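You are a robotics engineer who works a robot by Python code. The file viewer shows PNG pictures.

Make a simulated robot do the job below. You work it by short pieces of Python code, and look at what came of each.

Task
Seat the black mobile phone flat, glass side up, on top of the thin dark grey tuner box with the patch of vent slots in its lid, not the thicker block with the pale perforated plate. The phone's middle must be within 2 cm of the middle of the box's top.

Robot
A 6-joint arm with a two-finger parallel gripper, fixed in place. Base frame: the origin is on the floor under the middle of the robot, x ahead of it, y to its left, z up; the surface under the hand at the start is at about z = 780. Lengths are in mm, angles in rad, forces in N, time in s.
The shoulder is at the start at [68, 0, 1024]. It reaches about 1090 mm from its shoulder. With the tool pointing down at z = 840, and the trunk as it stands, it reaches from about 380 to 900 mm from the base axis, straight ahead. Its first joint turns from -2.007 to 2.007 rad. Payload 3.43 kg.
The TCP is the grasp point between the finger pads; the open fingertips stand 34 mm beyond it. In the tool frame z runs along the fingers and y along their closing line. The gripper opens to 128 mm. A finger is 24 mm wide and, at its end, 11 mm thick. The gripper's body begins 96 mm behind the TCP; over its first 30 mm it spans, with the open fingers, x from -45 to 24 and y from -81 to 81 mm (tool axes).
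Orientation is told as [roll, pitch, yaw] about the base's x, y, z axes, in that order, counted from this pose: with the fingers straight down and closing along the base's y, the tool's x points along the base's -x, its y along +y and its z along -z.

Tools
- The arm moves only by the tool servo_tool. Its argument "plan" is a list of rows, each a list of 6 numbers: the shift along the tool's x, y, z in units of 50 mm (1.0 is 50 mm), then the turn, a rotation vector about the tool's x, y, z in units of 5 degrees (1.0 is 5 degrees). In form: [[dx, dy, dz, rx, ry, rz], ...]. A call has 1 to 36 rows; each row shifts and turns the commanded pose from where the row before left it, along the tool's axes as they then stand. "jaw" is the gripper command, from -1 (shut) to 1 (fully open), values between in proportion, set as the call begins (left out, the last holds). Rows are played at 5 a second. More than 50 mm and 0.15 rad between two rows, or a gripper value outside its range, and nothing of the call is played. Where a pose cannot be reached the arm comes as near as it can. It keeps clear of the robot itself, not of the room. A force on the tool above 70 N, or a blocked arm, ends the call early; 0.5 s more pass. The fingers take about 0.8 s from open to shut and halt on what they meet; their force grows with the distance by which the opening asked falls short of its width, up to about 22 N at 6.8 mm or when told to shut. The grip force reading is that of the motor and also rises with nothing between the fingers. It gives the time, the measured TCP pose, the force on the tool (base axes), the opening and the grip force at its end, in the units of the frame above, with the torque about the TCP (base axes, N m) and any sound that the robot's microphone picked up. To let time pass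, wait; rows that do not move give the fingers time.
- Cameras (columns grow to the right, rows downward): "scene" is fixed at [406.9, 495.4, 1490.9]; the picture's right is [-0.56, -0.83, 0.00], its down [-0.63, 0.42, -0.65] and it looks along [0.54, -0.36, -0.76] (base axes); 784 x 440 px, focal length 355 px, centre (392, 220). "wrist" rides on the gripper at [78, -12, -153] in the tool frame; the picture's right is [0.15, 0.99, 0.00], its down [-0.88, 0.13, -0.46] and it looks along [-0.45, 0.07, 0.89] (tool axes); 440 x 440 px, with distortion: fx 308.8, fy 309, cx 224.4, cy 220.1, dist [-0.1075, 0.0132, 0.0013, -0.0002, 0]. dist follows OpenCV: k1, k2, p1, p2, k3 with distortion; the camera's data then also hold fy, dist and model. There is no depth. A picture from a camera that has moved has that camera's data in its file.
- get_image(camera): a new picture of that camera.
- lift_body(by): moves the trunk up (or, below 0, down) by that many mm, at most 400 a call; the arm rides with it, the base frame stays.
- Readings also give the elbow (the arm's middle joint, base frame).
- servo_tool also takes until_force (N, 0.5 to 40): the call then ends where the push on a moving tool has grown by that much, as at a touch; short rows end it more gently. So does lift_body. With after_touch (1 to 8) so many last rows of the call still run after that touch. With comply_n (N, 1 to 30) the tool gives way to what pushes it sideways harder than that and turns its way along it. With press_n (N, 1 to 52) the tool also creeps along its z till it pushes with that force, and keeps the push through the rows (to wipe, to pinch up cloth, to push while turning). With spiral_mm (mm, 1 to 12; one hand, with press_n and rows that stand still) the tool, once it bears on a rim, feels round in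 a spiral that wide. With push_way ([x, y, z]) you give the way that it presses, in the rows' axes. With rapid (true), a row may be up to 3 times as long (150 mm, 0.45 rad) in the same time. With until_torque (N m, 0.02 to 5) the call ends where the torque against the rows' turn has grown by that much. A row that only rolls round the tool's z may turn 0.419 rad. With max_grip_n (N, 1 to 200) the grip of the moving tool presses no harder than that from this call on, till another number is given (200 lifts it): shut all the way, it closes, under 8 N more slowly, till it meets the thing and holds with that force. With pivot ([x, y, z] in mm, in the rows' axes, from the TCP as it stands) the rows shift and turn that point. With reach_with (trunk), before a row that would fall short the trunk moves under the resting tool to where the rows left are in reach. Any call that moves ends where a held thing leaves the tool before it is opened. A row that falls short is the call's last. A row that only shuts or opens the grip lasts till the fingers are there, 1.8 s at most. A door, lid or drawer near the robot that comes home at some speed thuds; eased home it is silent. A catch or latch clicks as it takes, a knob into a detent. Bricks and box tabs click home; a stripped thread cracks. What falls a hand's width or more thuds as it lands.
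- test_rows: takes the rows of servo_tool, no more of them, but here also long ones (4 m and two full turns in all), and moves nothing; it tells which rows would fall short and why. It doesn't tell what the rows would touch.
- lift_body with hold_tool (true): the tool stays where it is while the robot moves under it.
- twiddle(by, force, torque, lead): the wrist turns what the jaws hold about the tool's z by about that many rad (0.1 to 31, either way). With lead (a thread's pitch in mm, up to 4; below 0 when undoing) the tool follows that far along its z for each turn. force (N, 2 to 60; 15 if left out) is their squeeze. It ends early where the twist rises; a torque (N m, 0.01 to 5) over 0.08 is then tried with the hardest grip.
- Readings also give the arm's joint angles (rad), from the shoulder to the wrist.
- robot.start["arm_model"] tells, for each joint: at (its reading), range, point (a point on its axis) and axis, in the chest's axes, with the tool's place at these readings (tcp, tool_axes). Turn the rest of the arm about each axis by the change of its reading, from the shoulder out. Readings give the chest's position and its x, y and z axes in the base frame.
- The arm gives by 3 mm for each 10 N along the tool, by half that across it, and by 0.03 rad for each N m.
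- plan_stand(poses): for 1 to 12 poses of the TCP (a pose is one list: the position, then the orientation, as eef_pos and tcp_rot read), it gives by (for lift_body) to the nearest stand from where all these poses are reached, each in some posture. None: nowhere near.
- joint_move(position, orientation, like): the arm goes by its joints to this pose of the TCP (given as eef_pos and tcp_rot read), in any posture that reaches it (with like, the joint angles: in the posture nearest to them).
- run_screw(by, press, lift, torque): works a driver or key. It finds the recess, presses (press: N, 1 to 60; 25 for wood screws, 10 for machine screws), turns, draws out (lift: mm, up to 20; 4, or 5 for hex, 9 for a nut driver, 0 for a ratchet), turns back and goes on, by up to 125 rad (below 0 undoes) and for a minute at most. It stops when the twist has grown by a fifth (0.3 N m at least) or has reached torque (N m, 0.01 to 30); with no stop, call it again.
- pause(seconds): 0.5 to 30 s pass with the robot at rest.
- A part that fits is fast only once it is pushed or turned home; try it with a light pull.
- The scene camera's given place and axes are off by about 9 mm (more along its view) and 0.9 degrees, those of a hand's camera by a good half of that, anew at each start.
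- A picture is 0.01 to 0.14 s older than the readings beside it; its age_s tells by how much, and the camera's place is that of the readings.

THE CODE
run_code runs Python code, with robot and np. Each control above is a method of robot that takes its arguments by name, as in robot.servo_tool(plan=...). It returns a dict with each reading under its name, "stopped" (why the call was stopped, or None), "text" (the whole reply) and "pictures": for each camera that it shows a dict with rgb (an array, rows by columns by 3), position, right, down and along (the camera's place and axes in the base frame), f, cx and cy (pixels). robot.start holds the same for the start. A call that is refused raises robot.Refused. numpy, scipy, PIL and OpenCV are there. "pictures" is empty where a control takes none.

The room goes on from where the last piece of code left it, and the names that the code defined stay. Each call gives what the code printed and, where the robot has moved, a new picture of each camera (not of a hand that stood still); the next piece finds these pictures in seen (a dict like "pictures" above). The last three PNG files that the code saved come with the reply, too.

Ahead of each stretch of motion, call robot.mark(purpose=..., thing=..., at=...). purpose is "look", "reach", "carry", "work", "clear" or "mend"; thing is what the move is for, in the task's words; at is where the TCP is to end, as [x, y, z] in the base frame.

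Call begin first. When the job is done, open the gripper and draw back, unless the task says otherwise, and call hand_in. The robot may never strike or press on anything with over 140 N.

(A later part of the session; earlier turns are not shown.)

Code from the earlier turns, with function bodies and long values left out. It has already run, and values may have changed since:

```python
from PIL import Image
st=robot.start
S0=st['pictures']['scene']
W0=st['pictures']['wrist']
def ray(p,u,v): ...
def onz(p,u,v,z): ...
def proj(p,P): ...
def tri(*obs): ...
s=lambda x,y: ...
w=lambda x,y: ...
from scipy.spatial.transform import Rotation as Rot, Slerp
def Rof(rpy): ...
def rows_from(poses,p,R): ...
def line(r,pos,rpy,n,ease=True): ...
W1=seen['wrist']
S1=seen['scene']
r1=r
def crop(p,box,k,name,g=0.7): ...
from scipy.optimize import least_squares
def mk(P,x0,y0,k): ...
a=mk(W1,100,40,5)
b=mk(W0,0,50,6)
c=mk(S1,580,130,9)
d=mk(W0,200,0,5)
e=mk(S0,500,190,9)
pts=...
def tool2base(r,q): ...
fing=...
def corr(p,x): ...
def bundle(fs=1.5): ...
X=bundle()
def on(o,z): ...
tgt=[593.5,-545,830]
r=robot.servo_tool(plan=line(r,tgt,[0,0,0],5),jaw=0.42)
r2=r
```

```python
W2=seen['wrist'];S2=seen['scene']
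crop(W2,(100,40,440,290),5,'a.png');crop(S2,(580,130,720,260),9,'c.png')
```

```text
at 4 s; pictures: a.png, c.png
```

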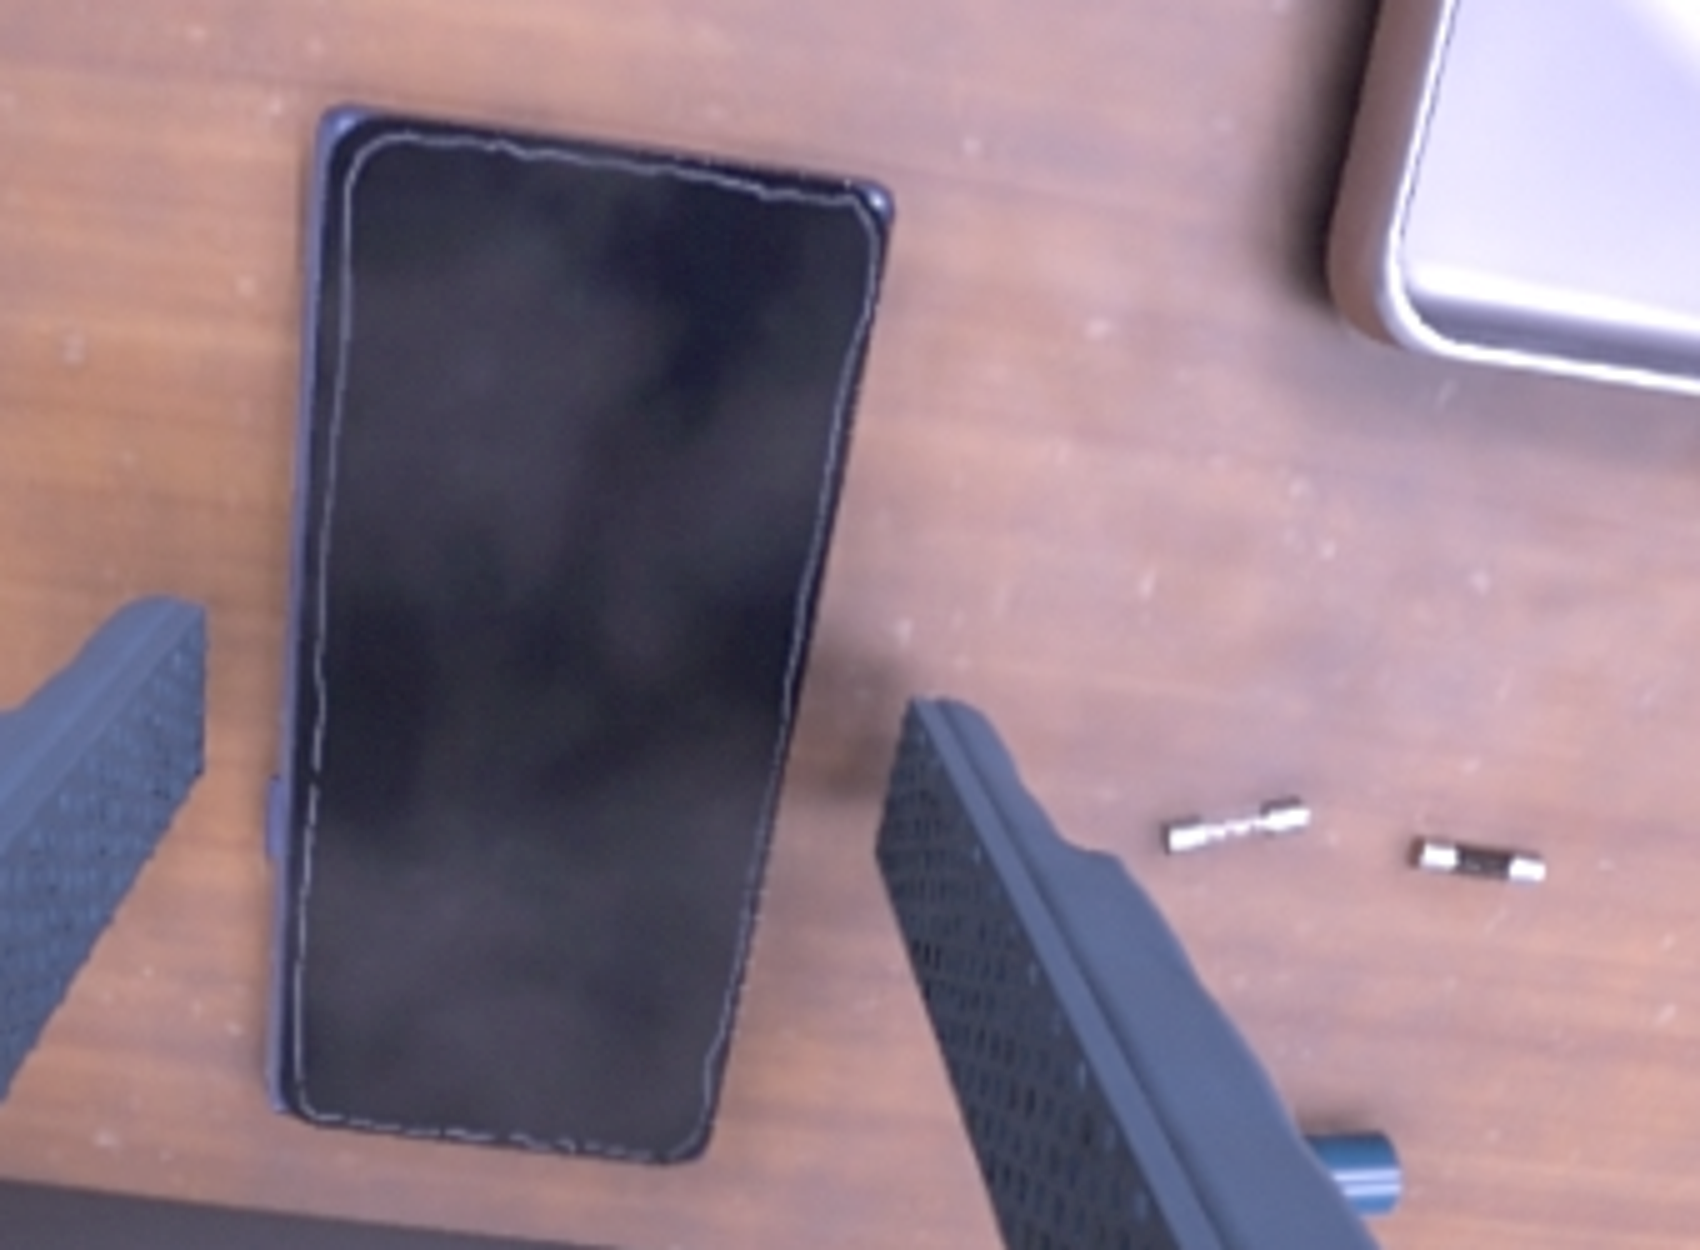

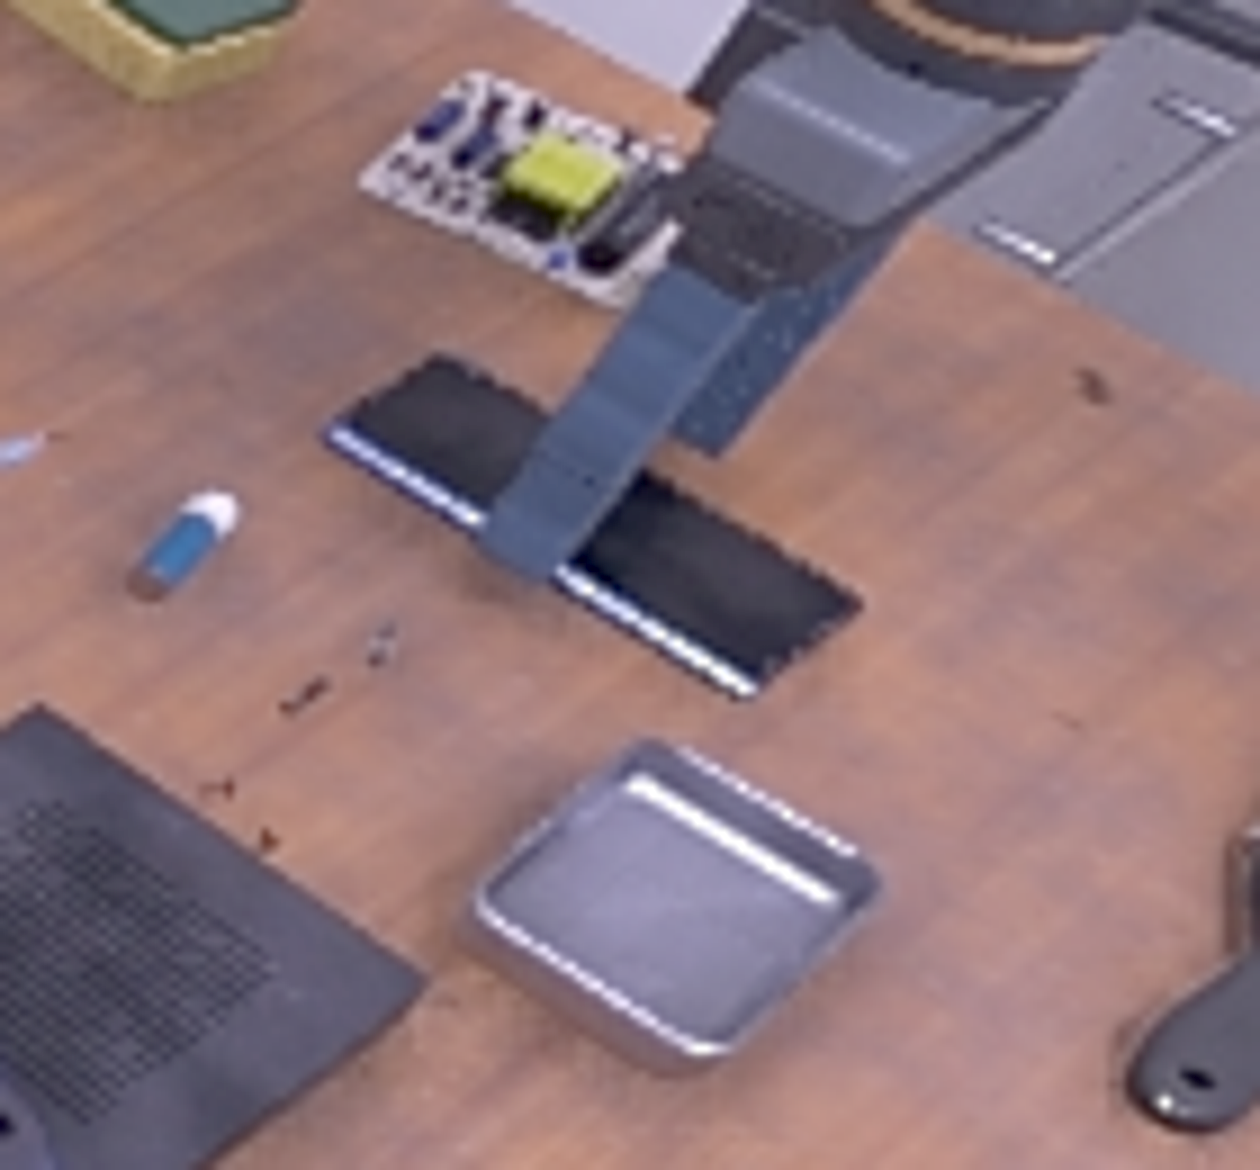

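```python
g=robot.get_image(camera='wrist');print(g['text']);print(g['pictures']['wrist']['position'],W2['position'],W2['position']-np.array(r2['eef_pos']),W1['position']-np.array(r1['eef_pos']))
print(r2['pictures'].keys(), [p['position'] for p in r2['pictures'].values()])
crop(g['pictures']['wrist'],(100,40,440,290),5,'a.png')
```

```text
taken
[ 518.  -553.7  981.6] [ 518.  -553.7  981.6] [-77.2 -11.9 152.9] [-78.5 -11.1 153.5]
dict_keys([]) []
at 4 s; pictures: a.png
```

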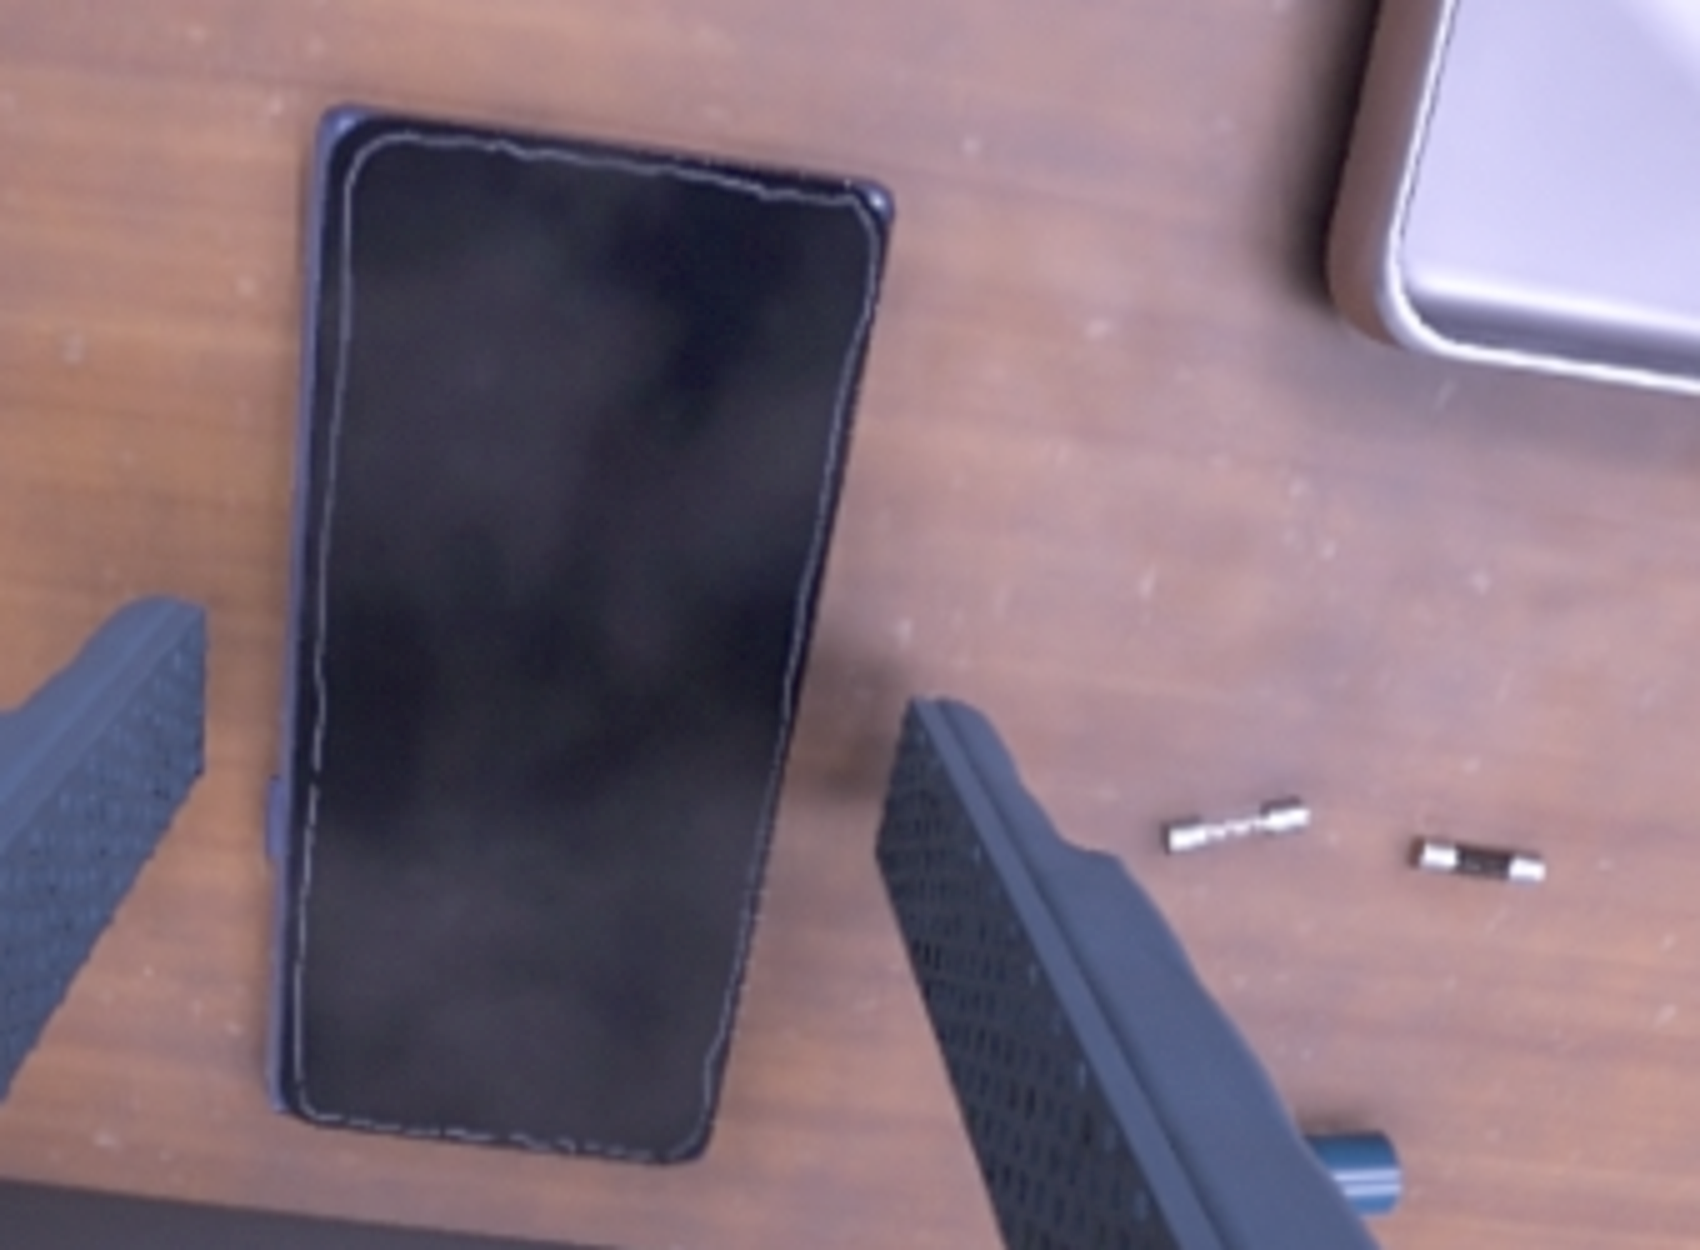

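```python
a2=mk(W2,100,40,5);c2=mk(S2,580,130,9)
for k,o in dict(fuse1=a2(1237,826),fuse2=a2(1480,861),d1=a2(971,144),d2=a2(1099,326),d3=a2(1146,584),d4=a2(904,630),d5=a2(1481,580),d6=a2(1445,394),phNL=a2(877,201),phFR=a2(296,1119)).items():pts[k][1].append(o)
pts['d7']=(0,[a(335,321),a2(72,348)]);pts['d8']=(0,[a(314,1019),a2(106,1138)]);pts['d9']=(0,[a(486,267),a2(245,286)])
fing+=[(r2,[12,-45.5,34],a2(205,605)),(r2,[-12,-45.5,34],a2(204,772)),(r2,[12,45.5,34],a2(912,698)),(r2,[-12,45.5,34],a2(876,855))]
X=bundle()
ph=np.array([on(o,X[12]+7) for o in (a2(318,100),a2(899,184),a2(709,1168),a2(265,1115))]);print(ph,ph.mean(0))
print('key',on(a2(272,777),X[12]+5),on(a2(270,857),X[12]+5))
for z in (795,798,801):
    B=np.array([on(o,z) for o in (d(170,423),d(90,995),d(856,541))]);C=(B[1]+B[2])/2
    E=np.array([on(o,z+2) for o in (d(486,1017),d(670,797),d(835,605))])
    u=(E[0]-E[2])[:2];u/=np.linalg.norm(u);n=np.array([-u[1],u[0]])
    print(z,B.tolist(),'\n centre',C,'edge',E,'yaw',np.arctan2(u[1],u[0]),'dist',(E[:,:2]-C[:2])@n)
    print(' slots centre',(on(d(247,922),z)+on(d(713,638),z))/2)
print('post base',on(d(1085,838),812),on(d(963,860),812))
for z in (840,860,880,900):print('post top',z,on(e(618,597),z),on(e(765,600),z),on(e(520,495),z),on(e(680,515),z))
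```

```text
cost 39.01684192233812 cams [11.06, 2.04, 0.77, -1.32, -0.52, 1.01, 4.36, -2.34, -7.74, 0.66, 0.89, 0.72] table 777.258928801077 1.1068620925090102
fuse1 [ 602.5 -440.9  780. ] [0.7 0.6 1.2]
fuse2 [ 603.1 -401.   780. ] [0.7 0.7 1.2]
d1 [ 517.9 -499.9  777.1] [0.7 0.5 1.2]
d2 [ 536.9 -478.8  777.1] [0.6 0.5 1.2]
d3 [ 569.3 -463.6  777.2] [0.7 0.5 1.2]
d4 [ 580.7 -495.8  777.4] [0.6 0.5 1.2]
d5 [ 561.7 -415.7  777.2] [0.7 0.6 1.2]
d6 [ 537.7 -429.7  777. ] [0.7 0.7 1.2]
screw1 [ 575.8 -338.9  779.3] [0.9 0.7 1.2]
screw2 [ 595.9 -345.8  779.2] [0.9 0.7 1.2]
res [ 725.8 -421.9  779.4] [1.3 1.  1.2]
spot [ 453.9 -258.1  777.2] [0.9 0.8 1.2]
phNL [ 526.  -511.1  784.1] [0.6 0.5 1.5]
phFR [ 667.2 -575.2  787.8] [1.6 0.5 2.3]
boxNR [ 514.5 -309.3  797. ] [0.8 0.7 2.2]
boxFR [ 642.4 -310.4  797.5] [1.2 0.8 2.1]
slotNR [ 539.3 -277.   798.4] [1.  0.8 3.1]
slotFR [ 618.2 -277.5  801.1] [1.1 0.8 2.3]
plate [ 634.3 -216.9  802.1] [1.2 0.9 2. ]
d7 [ 556.3 -609.8  777.2] [0.6 0.5 1.2]
d8 [ 683.4 -608.5  777.3] [0.8 0.6 1.2]
d9 [ 546.1 -587.5  777.2] [0.7 0.5 1.2]
[[ 523.3 -578.1  784.3]
 [ 523.9 -509.   784.3]
 [ 670.8 -509.3  784.3]
 [ 669.6 -580.6  784.3]] [ 596.9 -544.3  784.3]
key [ 611.8 -581.   782.3] [ 624.6 -581.   782.3]
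795 [[513.7156094160063, -310.1505280884152, 795.0], [644.2484665231099, -311.1477256567062, 795.0], [515.223607303872, -159.92526136718428, 795.0]] 
 centre [ 579.7 -235.5  795. ] edge [[ 636.7 -215.3  797. ]
 [ 576.8 -185.9  797. ]
 [ 529.  -161.3  797. ]] yaw -0.4650359938905349 dist [43.6 43.  43.6]
 slots centre [ 580.7 -231.1  795. ]
798 [[513.51138288893, -310.26004401074704, 798.0], [642.8905873394518, -311.24842832198317, 798.0], [515.006053053738, -161.36247195490185, 798.0]] 
 centre [ 578.9 -236.3  798. ] edge [[ 635.4 -216.2  800. ]
 [ 576.  -187.2  800. ]
 [ 528.7 -162.7  800. ]] yaw -0.4650359938905346 dist [43.2 42.6 43.2]
 slots centre [ 579.9 -231.9  798. ]
801 [[513.3071563618537, -310.36955993307896, 801.0], [641.5327081557938, -311.3491309872602, 801.0], [514.7884988036039, -162.7996825426194, 801.0]] 
 centre [ 578.2 -237.1  801. ] edge [[ 634.1 -217.2  803. ]
 [ 575.2 -188.4  803. ]
 [ 528.3 -164.1  803. ]] yaw -0.46503599389053457 dist [42.8 42.2 42.8]
 slots centre [ 579.1 -232.7  801. ]
post base [567.5 -92.8 812. ] [ 577.  -120.1  812. ]
post top 840 [ 555.5 -102.9  840. ] [ 533.8 -132.6  840. ] [ 590.3 -109.1  840. ] [ 562.7 -137.7  840. ]
post top 860 [550.8 -84.8 860. ] [ 529.8 -113.6  860. ] [584.6 -90.8 860. ] [ 557.8 -118.5  860. ]
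post top 880 [546.1 -66.7 880. ] [525.8 -94.6 880. ] [578.9 -72.5 880. ] [552.9 -99.3 880. ]
post top 900 [541.5 -48.6 900. ] [521.7 -75.6 900. ] [573.1 -54.2 900. ] [548.  -80.1 900. ]
at 4 s; pictures: none, as the robot has not moved
```

```python
tgt=[595,-544.5,812.5]
robot.mark(purpose='reach',thing='black mobile phone',at=tgt)
r=robot.servo_tool(plan=line(r2,tgt,[0,0,0],6),until_force=3);print(r['text'])
```

```text
time_s: 6.0
eef_pos: [592.5, -545.7, 813.0]
tcp_rot: [-0.001, -0.001, 0.002]
contact_force: [0.1, 0.4, 1.0]
torque: [0.06, -0.05, -0.05]
gripper_width: 90.9
grasp_force: 0.1
joint angles: [0.812, 0.949, 0.0, 1.127, 0.005, 1.059, -0.815]
elbow: [318.2, -261.8, 1235.8]
joints allow a turn about the tool's z of: [3.665, -2.094]
trunk travel left (down, up): [-539.0, 251.0]
chest position: [74.4, 0.1, 1024.3]
chest axes: [[1.0, 0.0, -0.006], [-0.0001, 1.0, -0.0003], [0.006, 0.0003, 1.0]]
at 6 s; pictures: scene, wrist
```

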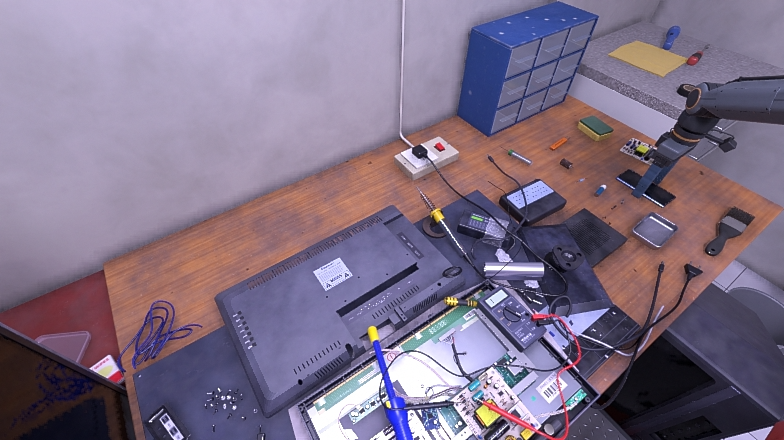

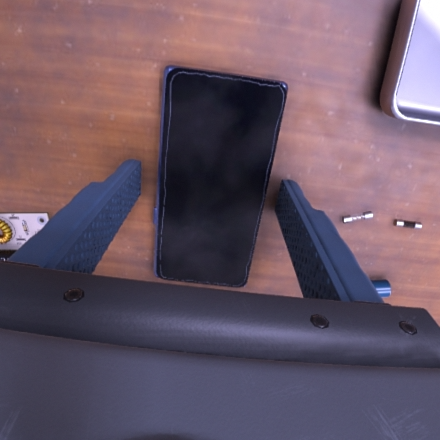

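```python
r3=r;W3=seen['wrist'];S3=seen['scene'];print(r['stopped'])
crop(W3,(100,50,440,300),5,'a.png');crop(S3,(600,150,700,230),14,'c.png')
```

```text
None
at 6 s; pictures: a.png, c.png
```

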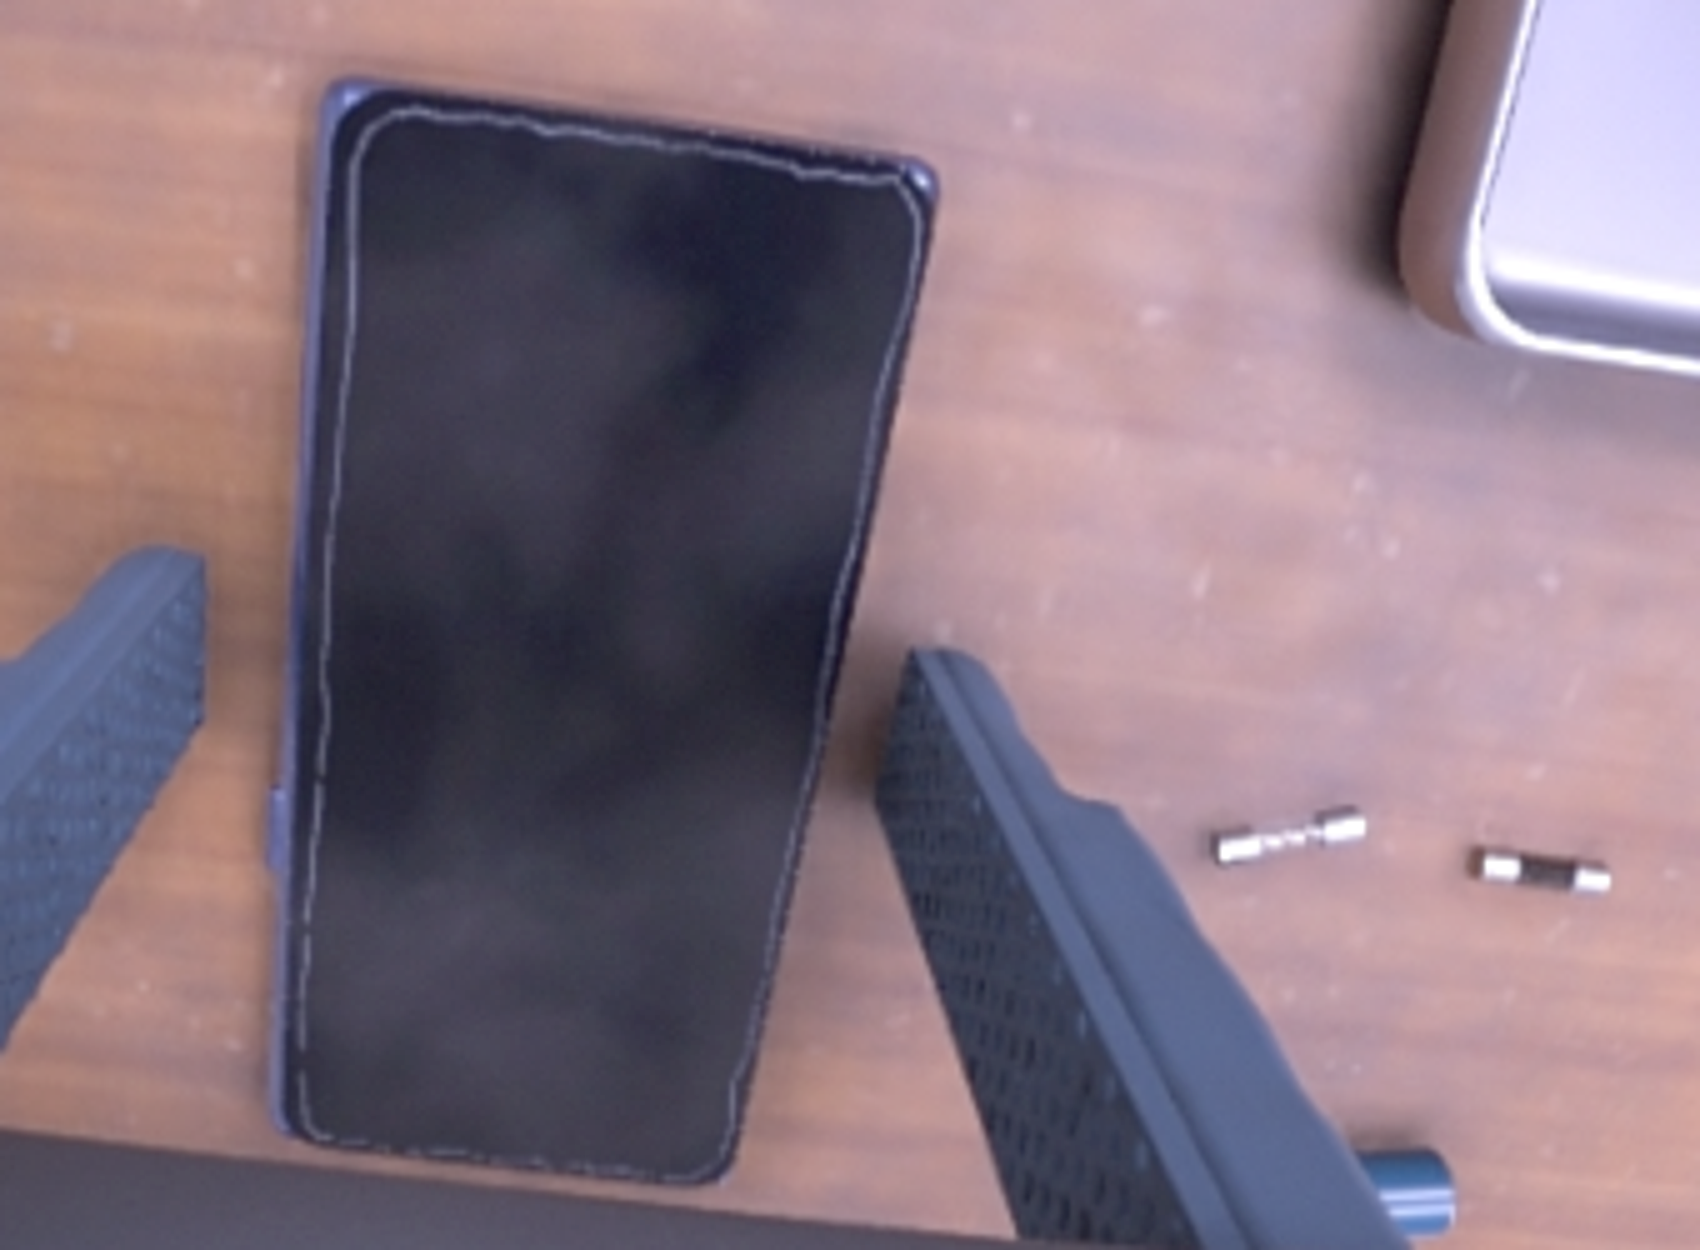

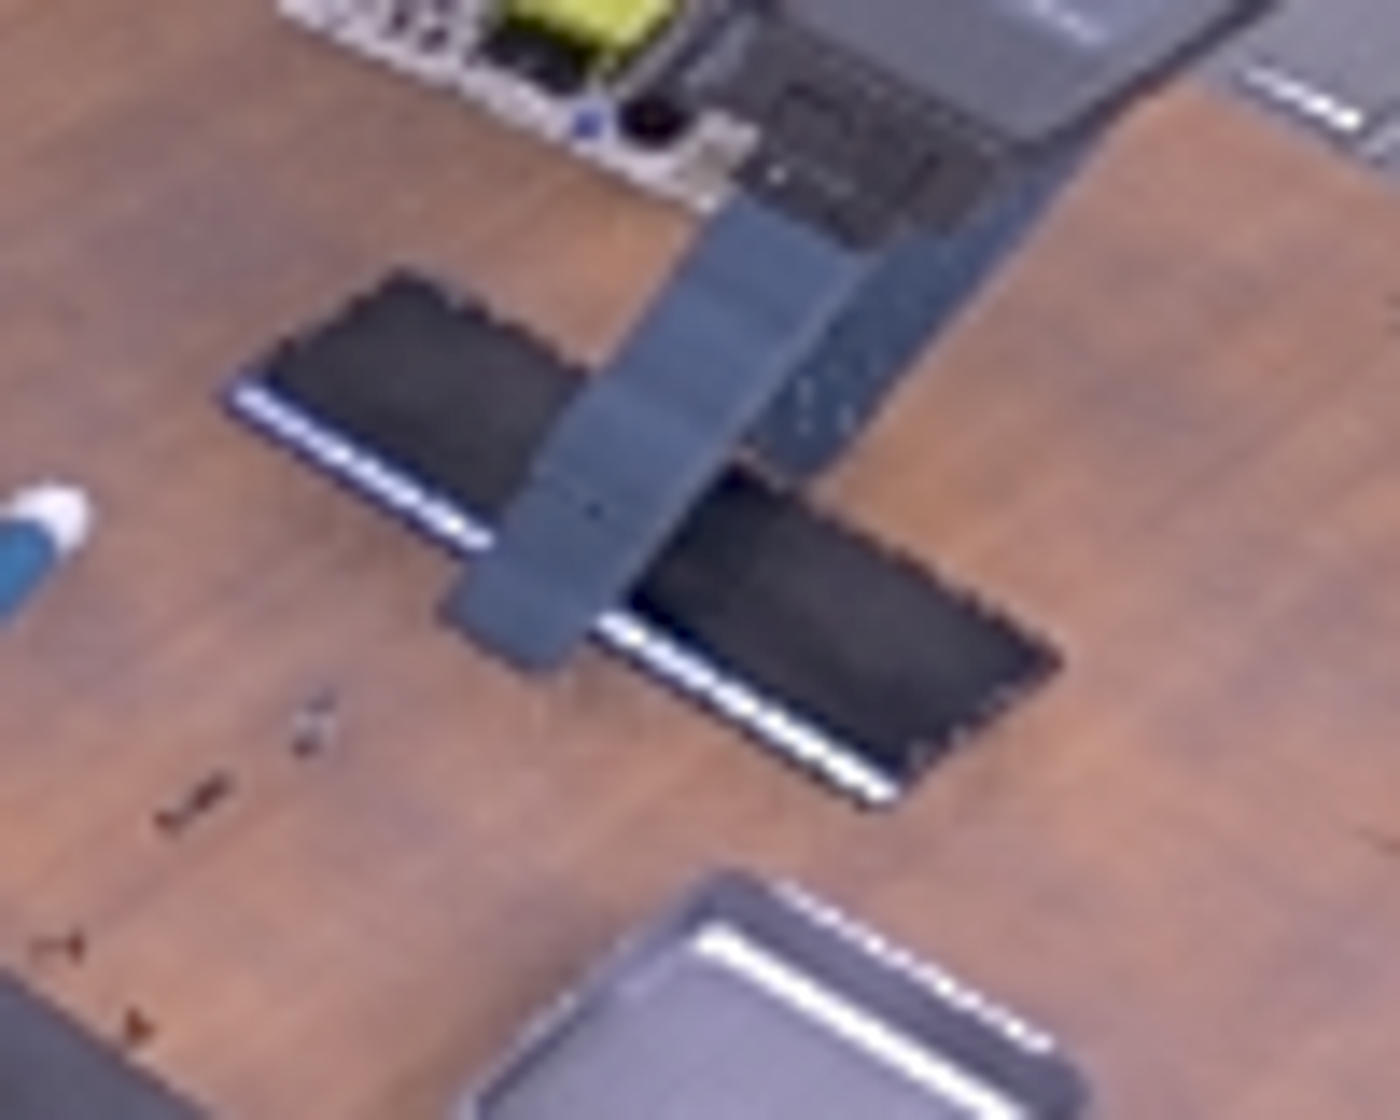

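```python
robot.mark(purpose='reach',thing='black mobile phone',at=[595,-544.5,813])
r=robot.servo_tool(plan=[[-2/50,1.5/50,0,0,0,0]]+[[0]*6]*3,jaw=-1);print(r['text']);r4=r
for z in (780,800,815):print('block near edge',z,on(d(180,1125),z),on(d(550,1190),z))
```

```text
time_s: 7.3
eef_pos: [594.9, -544.5, 814.3]
tcp_rot: [0.0, 0.001, 0.0]
contact_force: [0.6, 0.1, 4.3]
mean force: [-1.26, -0.21, 3.77]
torque: [0.06, 0.34, -0.09]
gripper_width: 71.4
grasp_force: 22.2
joint angles: [0.808, 0.951, 0.0, 1.124, 0.003, 1.063, -0.808]
elbow: [323.9, -265.5, 1233.4]
joints allow a turn about the tool's z of: [3.665, -2.094]
trunk travel left (down, up): [-539.0, 251.0]
chest position: [74.3, 0.2, 1024.3]
chest axes: [[1.0, 0.0001, -0.0059], [-0.0001, 1.0, -0.0004], [0.0059, 0.0004, 1.0]]
block near edge 780 [ 685.2 -282.8  780. ] [ 692.3 -180.1  780. ]
block near edge 800 [ 674.2 -285.   800. ] [ 680.9 -188.1  800. ]
block near edge 815 [ 666.  -286.7  815. ] [ 672.4 -194.2  815. ]
at 7 s; pictures: scene, wrist
```

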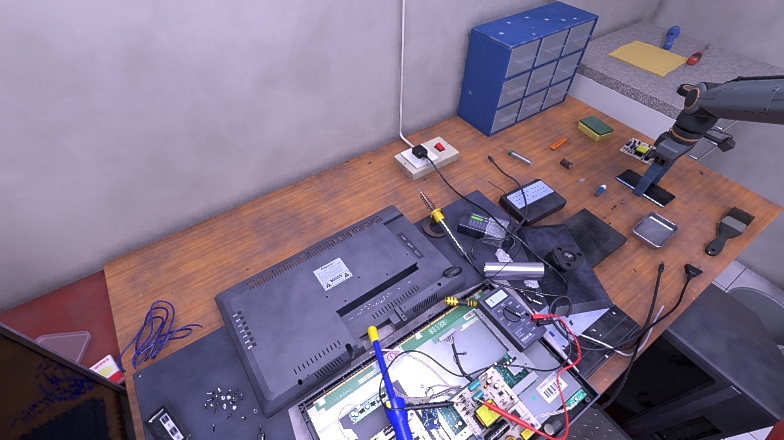

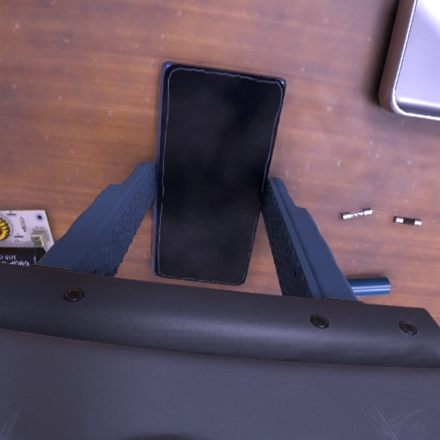

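```python
W4=seen['wrist']
p0=np.array([595,-544.5,813.8]);Rr=Rof([0,0,0.001]);tgt=np.array([573,-245.3,853.]);yaw=-0.465
ss=lambda t:(lambda t:t*t*(3-2*t))(np.clip(t,0,1))
N=22;poses=[]
for i in range(1,N+1):
    t=i/N;h=ss((t-.14)/.80)
    p=p0+(tgt-p0)*h;p[2]=p0[2]+(885-p0[2])*ss(t/.36)+(tgt[2]-885)*ss((t-.68)/.32)
    poses.append((p,Rof([0,0,yaw*h])))
rows=rows_from(poses,p0,Rr);print(robot.test_rows(plan=rows)['text'])
robot.mark(purpose='carry',thing='black mobile phone',at=[573,-245.3,834])
r=robot.servo_tool(plan=rows);print(r['text']);r5=r
```

```text
every row is in reach
time_s: 12.3
eef_pos: [573.1, -245.5, 854.4]
tcp_rot: [0.005, 0.004, -0.467]
contact_force: [0.3, 0.0, -2.0]
torque: [-0.01, 0.0, -0.01]
gripper_width: 71.4
grasp_force: 23.0
joint angles: [0.461, 0.483, 0.0, 1.876, 0.01, 0.782, -0.002]
elbow: [279.0, -101.4, 1377.5]
joints allow a turn about the tool's z of: [2.967, -2.967]
trunk travel left (down, up): [-539.0, 251.0]
chest position: [74.4, 0.2, 1024.3]
chest axes: [[1.0, 0.0, -0.006], [0.0, 1.0, -0.0004], [0.006, 0.0004, 1.0]]
at 12 s; pictures: scene, wrist
```

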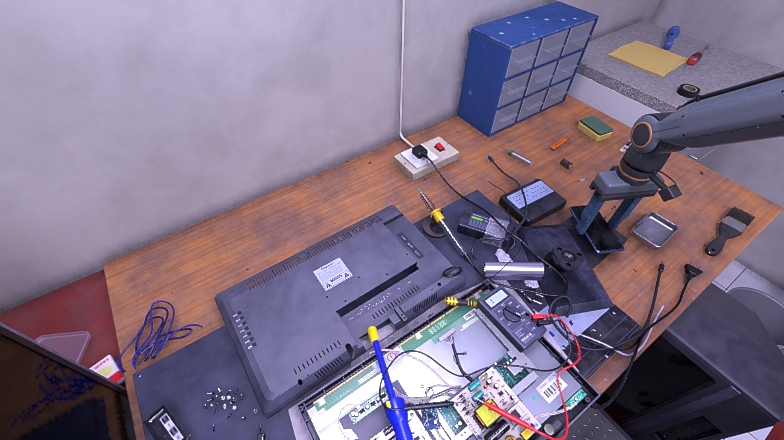

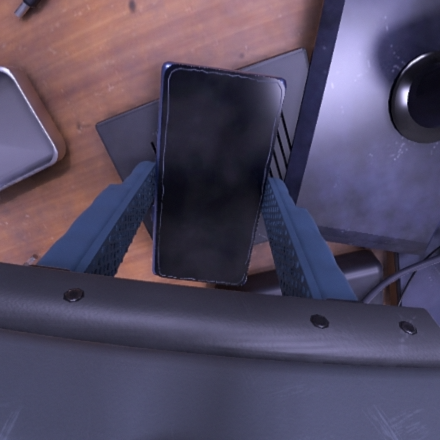

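```python
W5=seen['wrist'];S5=seen['scene']
crop(W5,(70,0,380,300),5,'a.png');crop(S5,(520,170,660,290),10,'c.png',0.6)
```

```text
at 12 s; pictures: a.png, c.png
```

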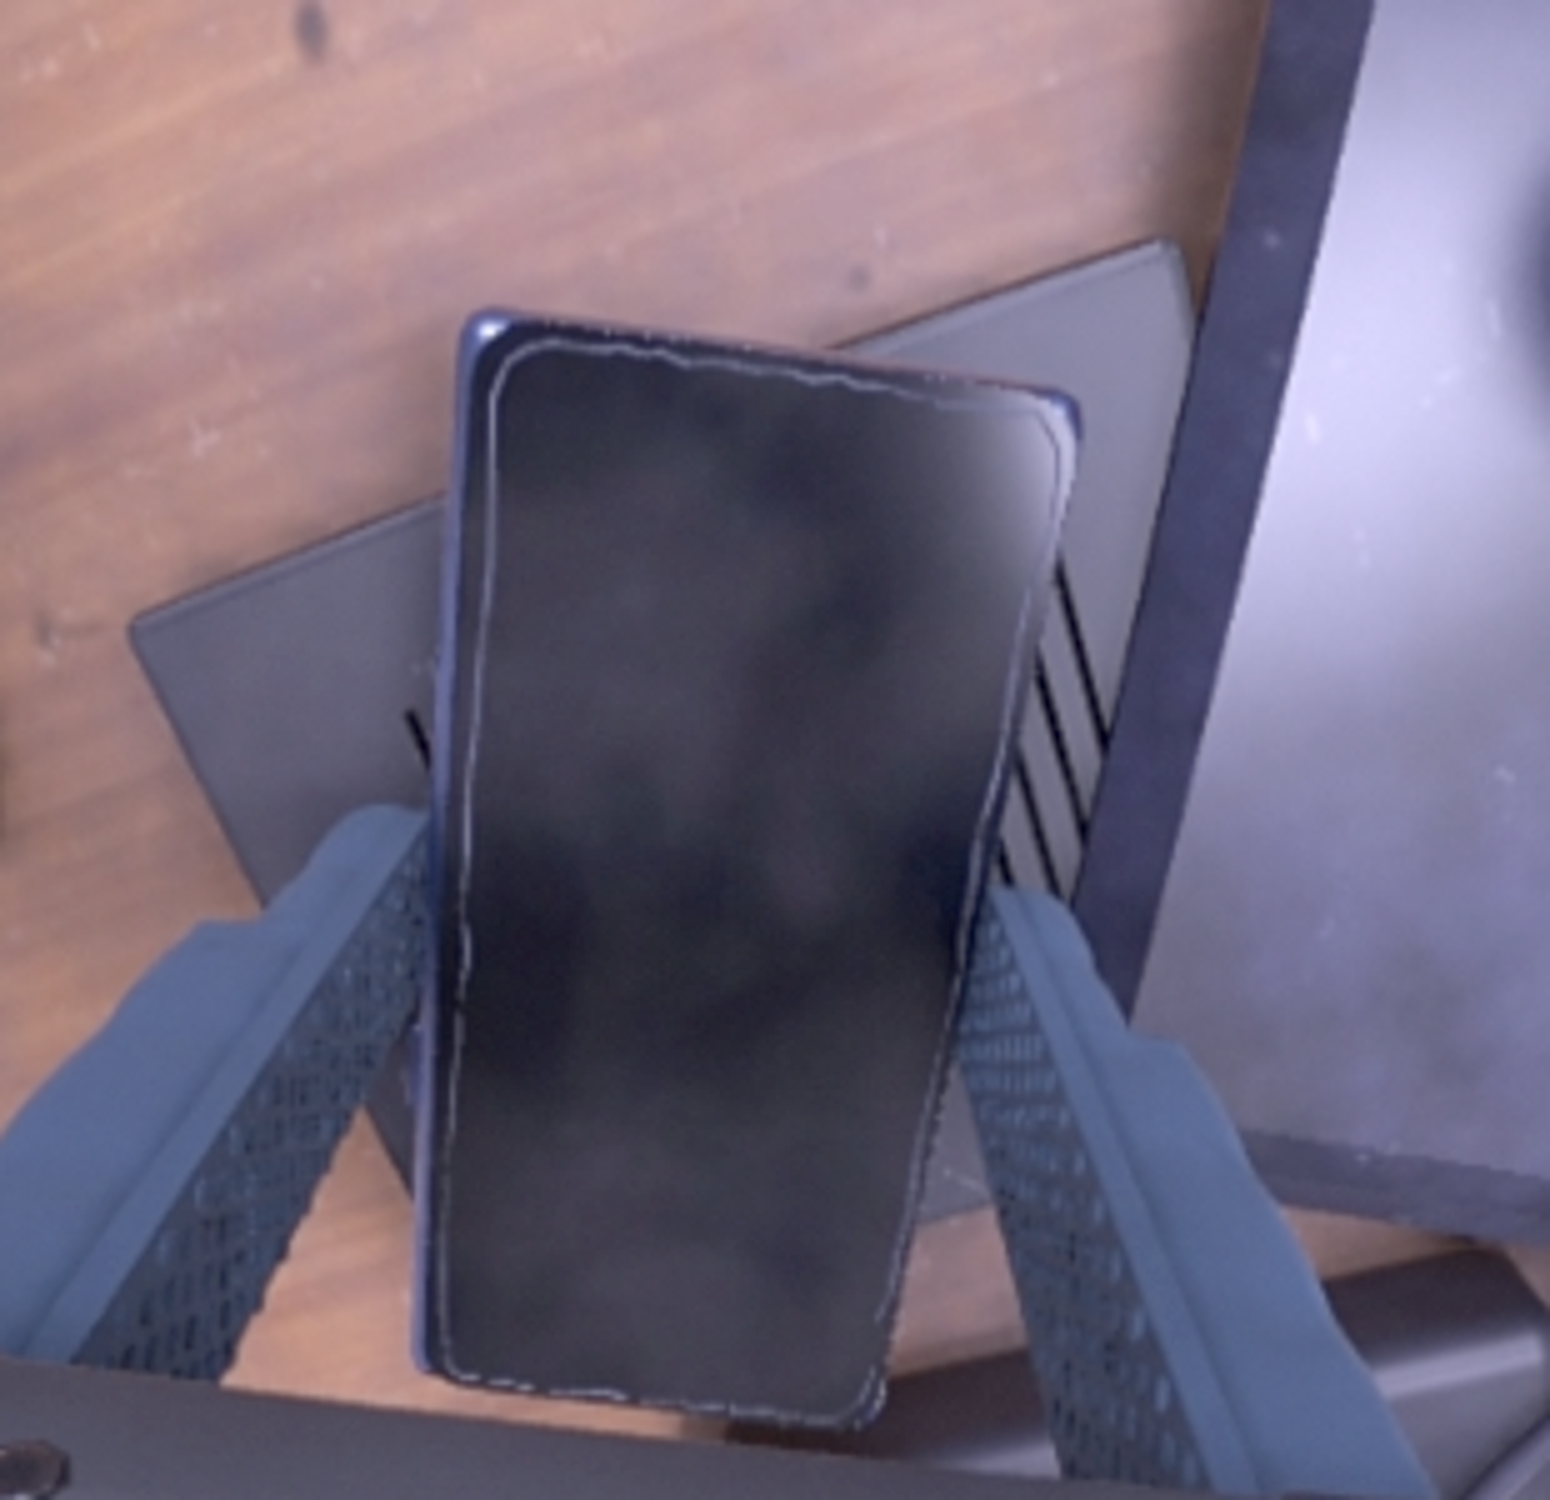

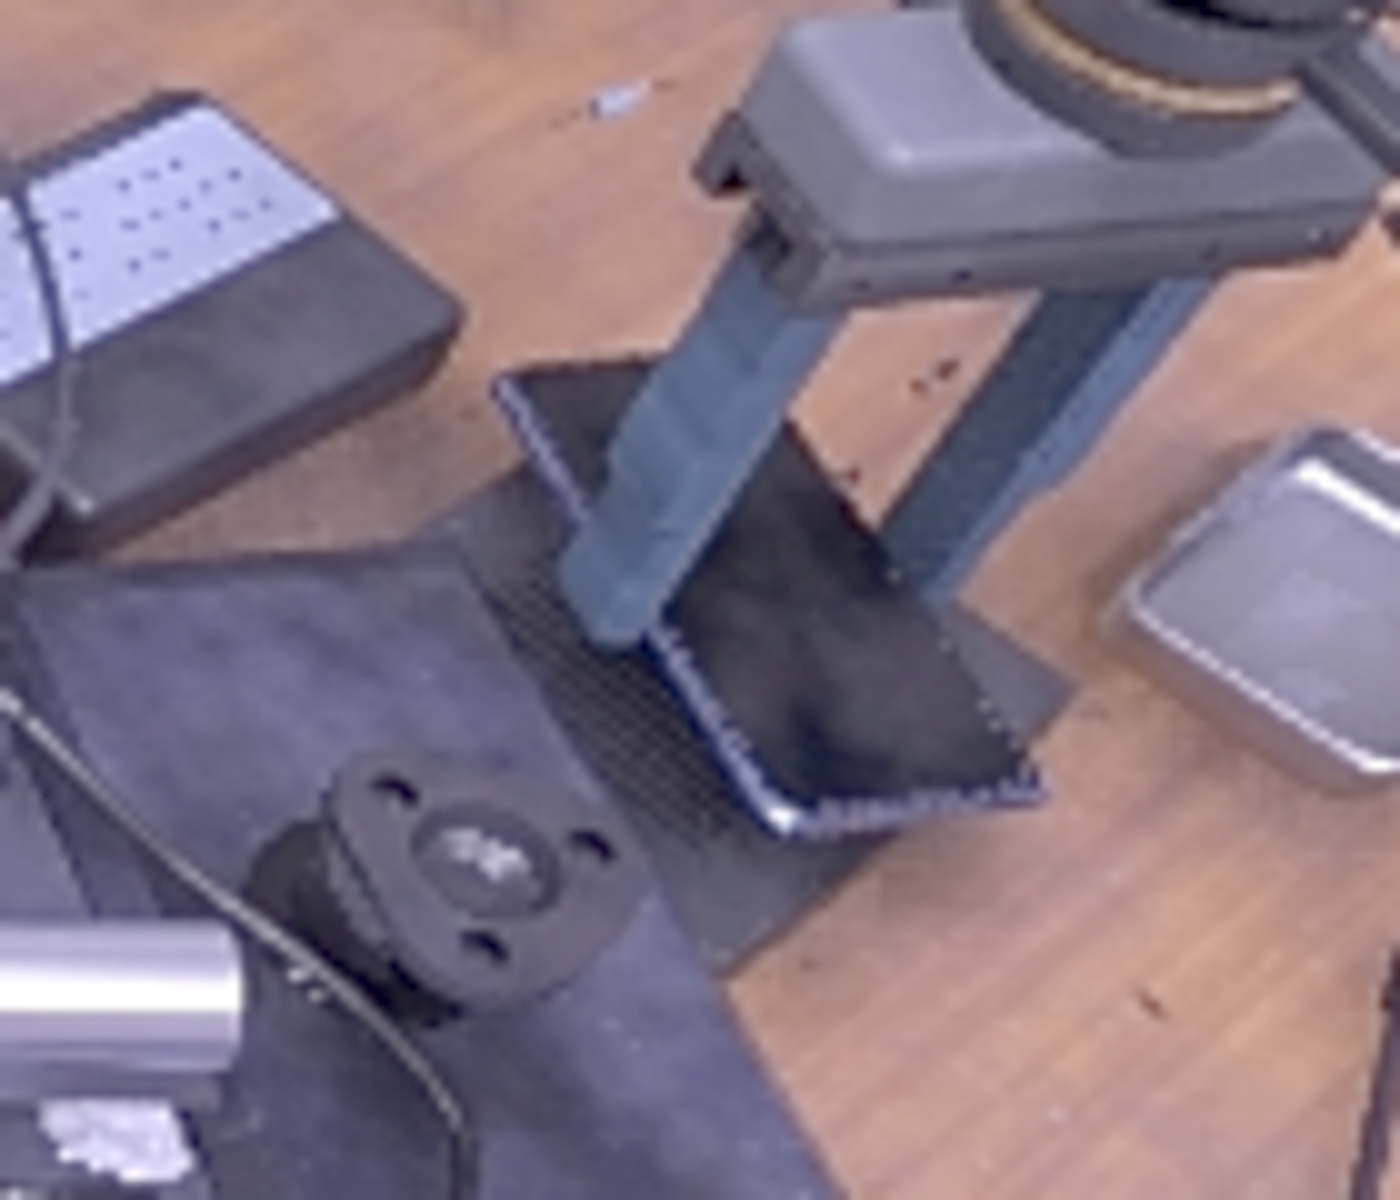

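```python
a5=mk(W5,70,0,5)
pts['boxNR'][1].append(a5(130,625));pts['slotNR'][1].append(a5(409,711));pts['spot'][1].append(a5(311,27))
pts['boxNL']=(None,[d(848,544),a5(1167,241)]);pts['d10']=(0,[d(663,467),a5(859,276)]);pts['scr']=(None,[d(424,967),a5(965,1182)])
pts['bevel']=(None,[d(901,574),a5(1272,238)]);pts['ptop']=(None,[d(873,681),a5(1313,427)])
X=bundle()
ph=np.array([on(o,827) for o in (a5(464,300),a5(1088,391),a5(880,1430),a5(410,1370))]);print('phone',ph,ph.mean(0))
for z in (797,800,803):
    NR,NL=on(a5(125,622),z),on(a5(1172,234),z);far=on(a5(950,1218),z);rt=on(a5(385,1150),z)
    ex=NL-NR;ex/=np.linalg.norm(ex);ey=np.array([ex[1],-ex[0],0]);D=(far-NR)@ey;C=(NR+NL)/2+ey*D/2
    E=np.array([on(o,z+1) for o in (a5(1072,900),a5(1195,345),a5(1268,0))]);u=(E[0]-E[1])[:2];u/=np.linalg.norm(u);n=np.array([-u[1],u[0]])
    print(z,NR,NL,D,'C',C,'yaw',np.arctan2(u[1],u[0]),'edge from phone mid',(E[:,:2]-ph.mean(0)[:2])@n,'off',ph.mean(0)-C)
```

```text
cost 71.36793909289312 cams [10.07, 4.13, 1.21, -0.76, -0.15, 0.78, 2.94, -0.75, -12.0, 0.49, 0.84, 0.46] table 776.6280399014959 1.0205902628881596
fuse1 [ 602.  -440.2  779.3] [0.6 0.5 1.1]
fuse2 [ 602.2 -400.1  779.3] [0.6 0.7 1.1]
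d1 [ 517.3 -499.7  776.5] [0.7 0.5 1.1]
d2 [ 536.5 -478.4  776.5] [0.6 0.5 1.1]
d3 [ 568.7 -463.   776.6] [0.6 0.6 1.1]
d4 [ 580.5 -495.2  776.7] [0.6 0.5 1.1]
d5 [ 560.9 -415.   776.6] [0.6 0.6 1.1]
d6 [ 537.  -429.1  776.5] [0.6 0.6 1.1]
screw1 [ 574.5 -338.1  778.6] [0.7 0.7 1.1]
screw2 [ 594.6 -344.9  778.6] [0.8 0.7 1.1]
res [ 724.1 -419.8  778.8] [1.1 0.9 1.1]
spot [ 451.6 -257.2  776.5] [0.6 0.6 1.1]
phNL [ 525.9 -510.8  783.4] [0.6 0.5 1.5]
phFR [ 667.1 -574.3  787.2] [1.4 0.5 2.1]
boxNR [ 513.1 -308.7  795. ] [0.5 0.7 1.5]
boxFR [ 641.3 -309.2  796.2] [1.  0.7 2. ]
slotNR [ 537.5 -276.3  797. ] [0.6 0.5 1.7]
slotFR [ 616.9 -276.5  799.8] [1.  0.7 2.2]
plate [ 632.8 -215.6  800.7] [1.  0.8 1.9]
d7 [ 556.8 -609.8  776.7] [0.7 0.5 1.1]
d8 [ 683.2 -607.4  776.7] [0.8 0.5 1.1]
d9 [ 546.5 -587.5  776.7] [0.8 0.5 1.1]
boxNL [ 513.4 -162.9  799.3] [0.6 1.  3.2]
d10 [ 505.5 -199.1  776.6] [0.6 0.5 1.1]
scr [ 643.7 -225.1  783.6] [1.6 0.6 2.7]
bevel [ 516.8 -151.6  804.2] [0.6 1.3 3.6]
ptop [ 539.3 -152.8  808.9] [0.7 1.3 3.4]
phone [[ 493.5 -243.2  827. ]
 [ 524.7 -181.8  827. ]
 [ 655.4 -246.9  827. ]
 [ 621.5 -309.3  827. ]] [ 573.8 -245.3  827. ]
797 [ 512.3 -308.1  797. ] [ 512.9 -161.6  797. ] 129.0542353361988 C [ 577.1 -235.1  797. ] yaw -0.4658857943982913 edge from phone mid [53.  53.  53.1] off [ -3.3 -10.2  30. ]
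800 [ 512.2 -306.8  800. ] [ 512.8 -162.3  800. ] 127.23784018371613 C [ 576.1 -234.8  800. ] yaw -0.46588579439829175 edge from phone mid [52.2 52.2 52.3] off [ -2.3 -10.5  27. ]
803 [ 512.1 -305.5  803. ] [ 512.7 -163.   803. ] 125.42144503123357 C [ 575.1 -234.5  803. ] yaw -0.4658857943982922 edge from phone mid [51.5 51.5 51.5] off [ -1.3 -10.8  24. ]
at 12 s; pictures: none, as the robot has not moved
```

```python
robot.mark(purpose='carry',thing='black mobile phone',at=[573,-245.3,832])
rows=[[0,0,s_/50,0,0,0] for s_ in [4,5,4,3,2]+[1.3]*8]
r=robot.servo_tool(plan=rows,until_force=3);print(r['stopped']);print(r['text']);r6=r
```

```text
stopped in row 8: the force on the tool changed by as much as was asked; the commanded pose now lies on the row's line, as far along as the tool got
time_s: 14.5
eef_pos: [573.1, -244.2, 835.4]
tcp_rot: [0.003, 0.002, -0.467]
contact_force: [-0.1, 0.8, -0.8]
torque: [0.0, -0.02, 0.03]
gripper_width: 71.4
grasp_force: 21.8
joint angles: [0.459, 0.511, 0.0, 1.885, 0.01, 0.742, 0.0]
elbow: [282.0, -107.5, 1367.1]
joints allow a turn about the tool's z of: [2.967, -2.967]
trunk travel left (down, up): [-539.0, 251.0]
chest position: [74.3, 0.3, 1024.3]
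chest axes: [[1.0, 0.0, -0.006], [0.0, 1.0, -0.0005], [0.006, 0.0005, 1.0]]
stopped in row 8: the force on the tool changed by as much as was asked; the commanded pose now lies on the row's line, as far along as the tool got
at 15 s; pictures: scene, wrist
```

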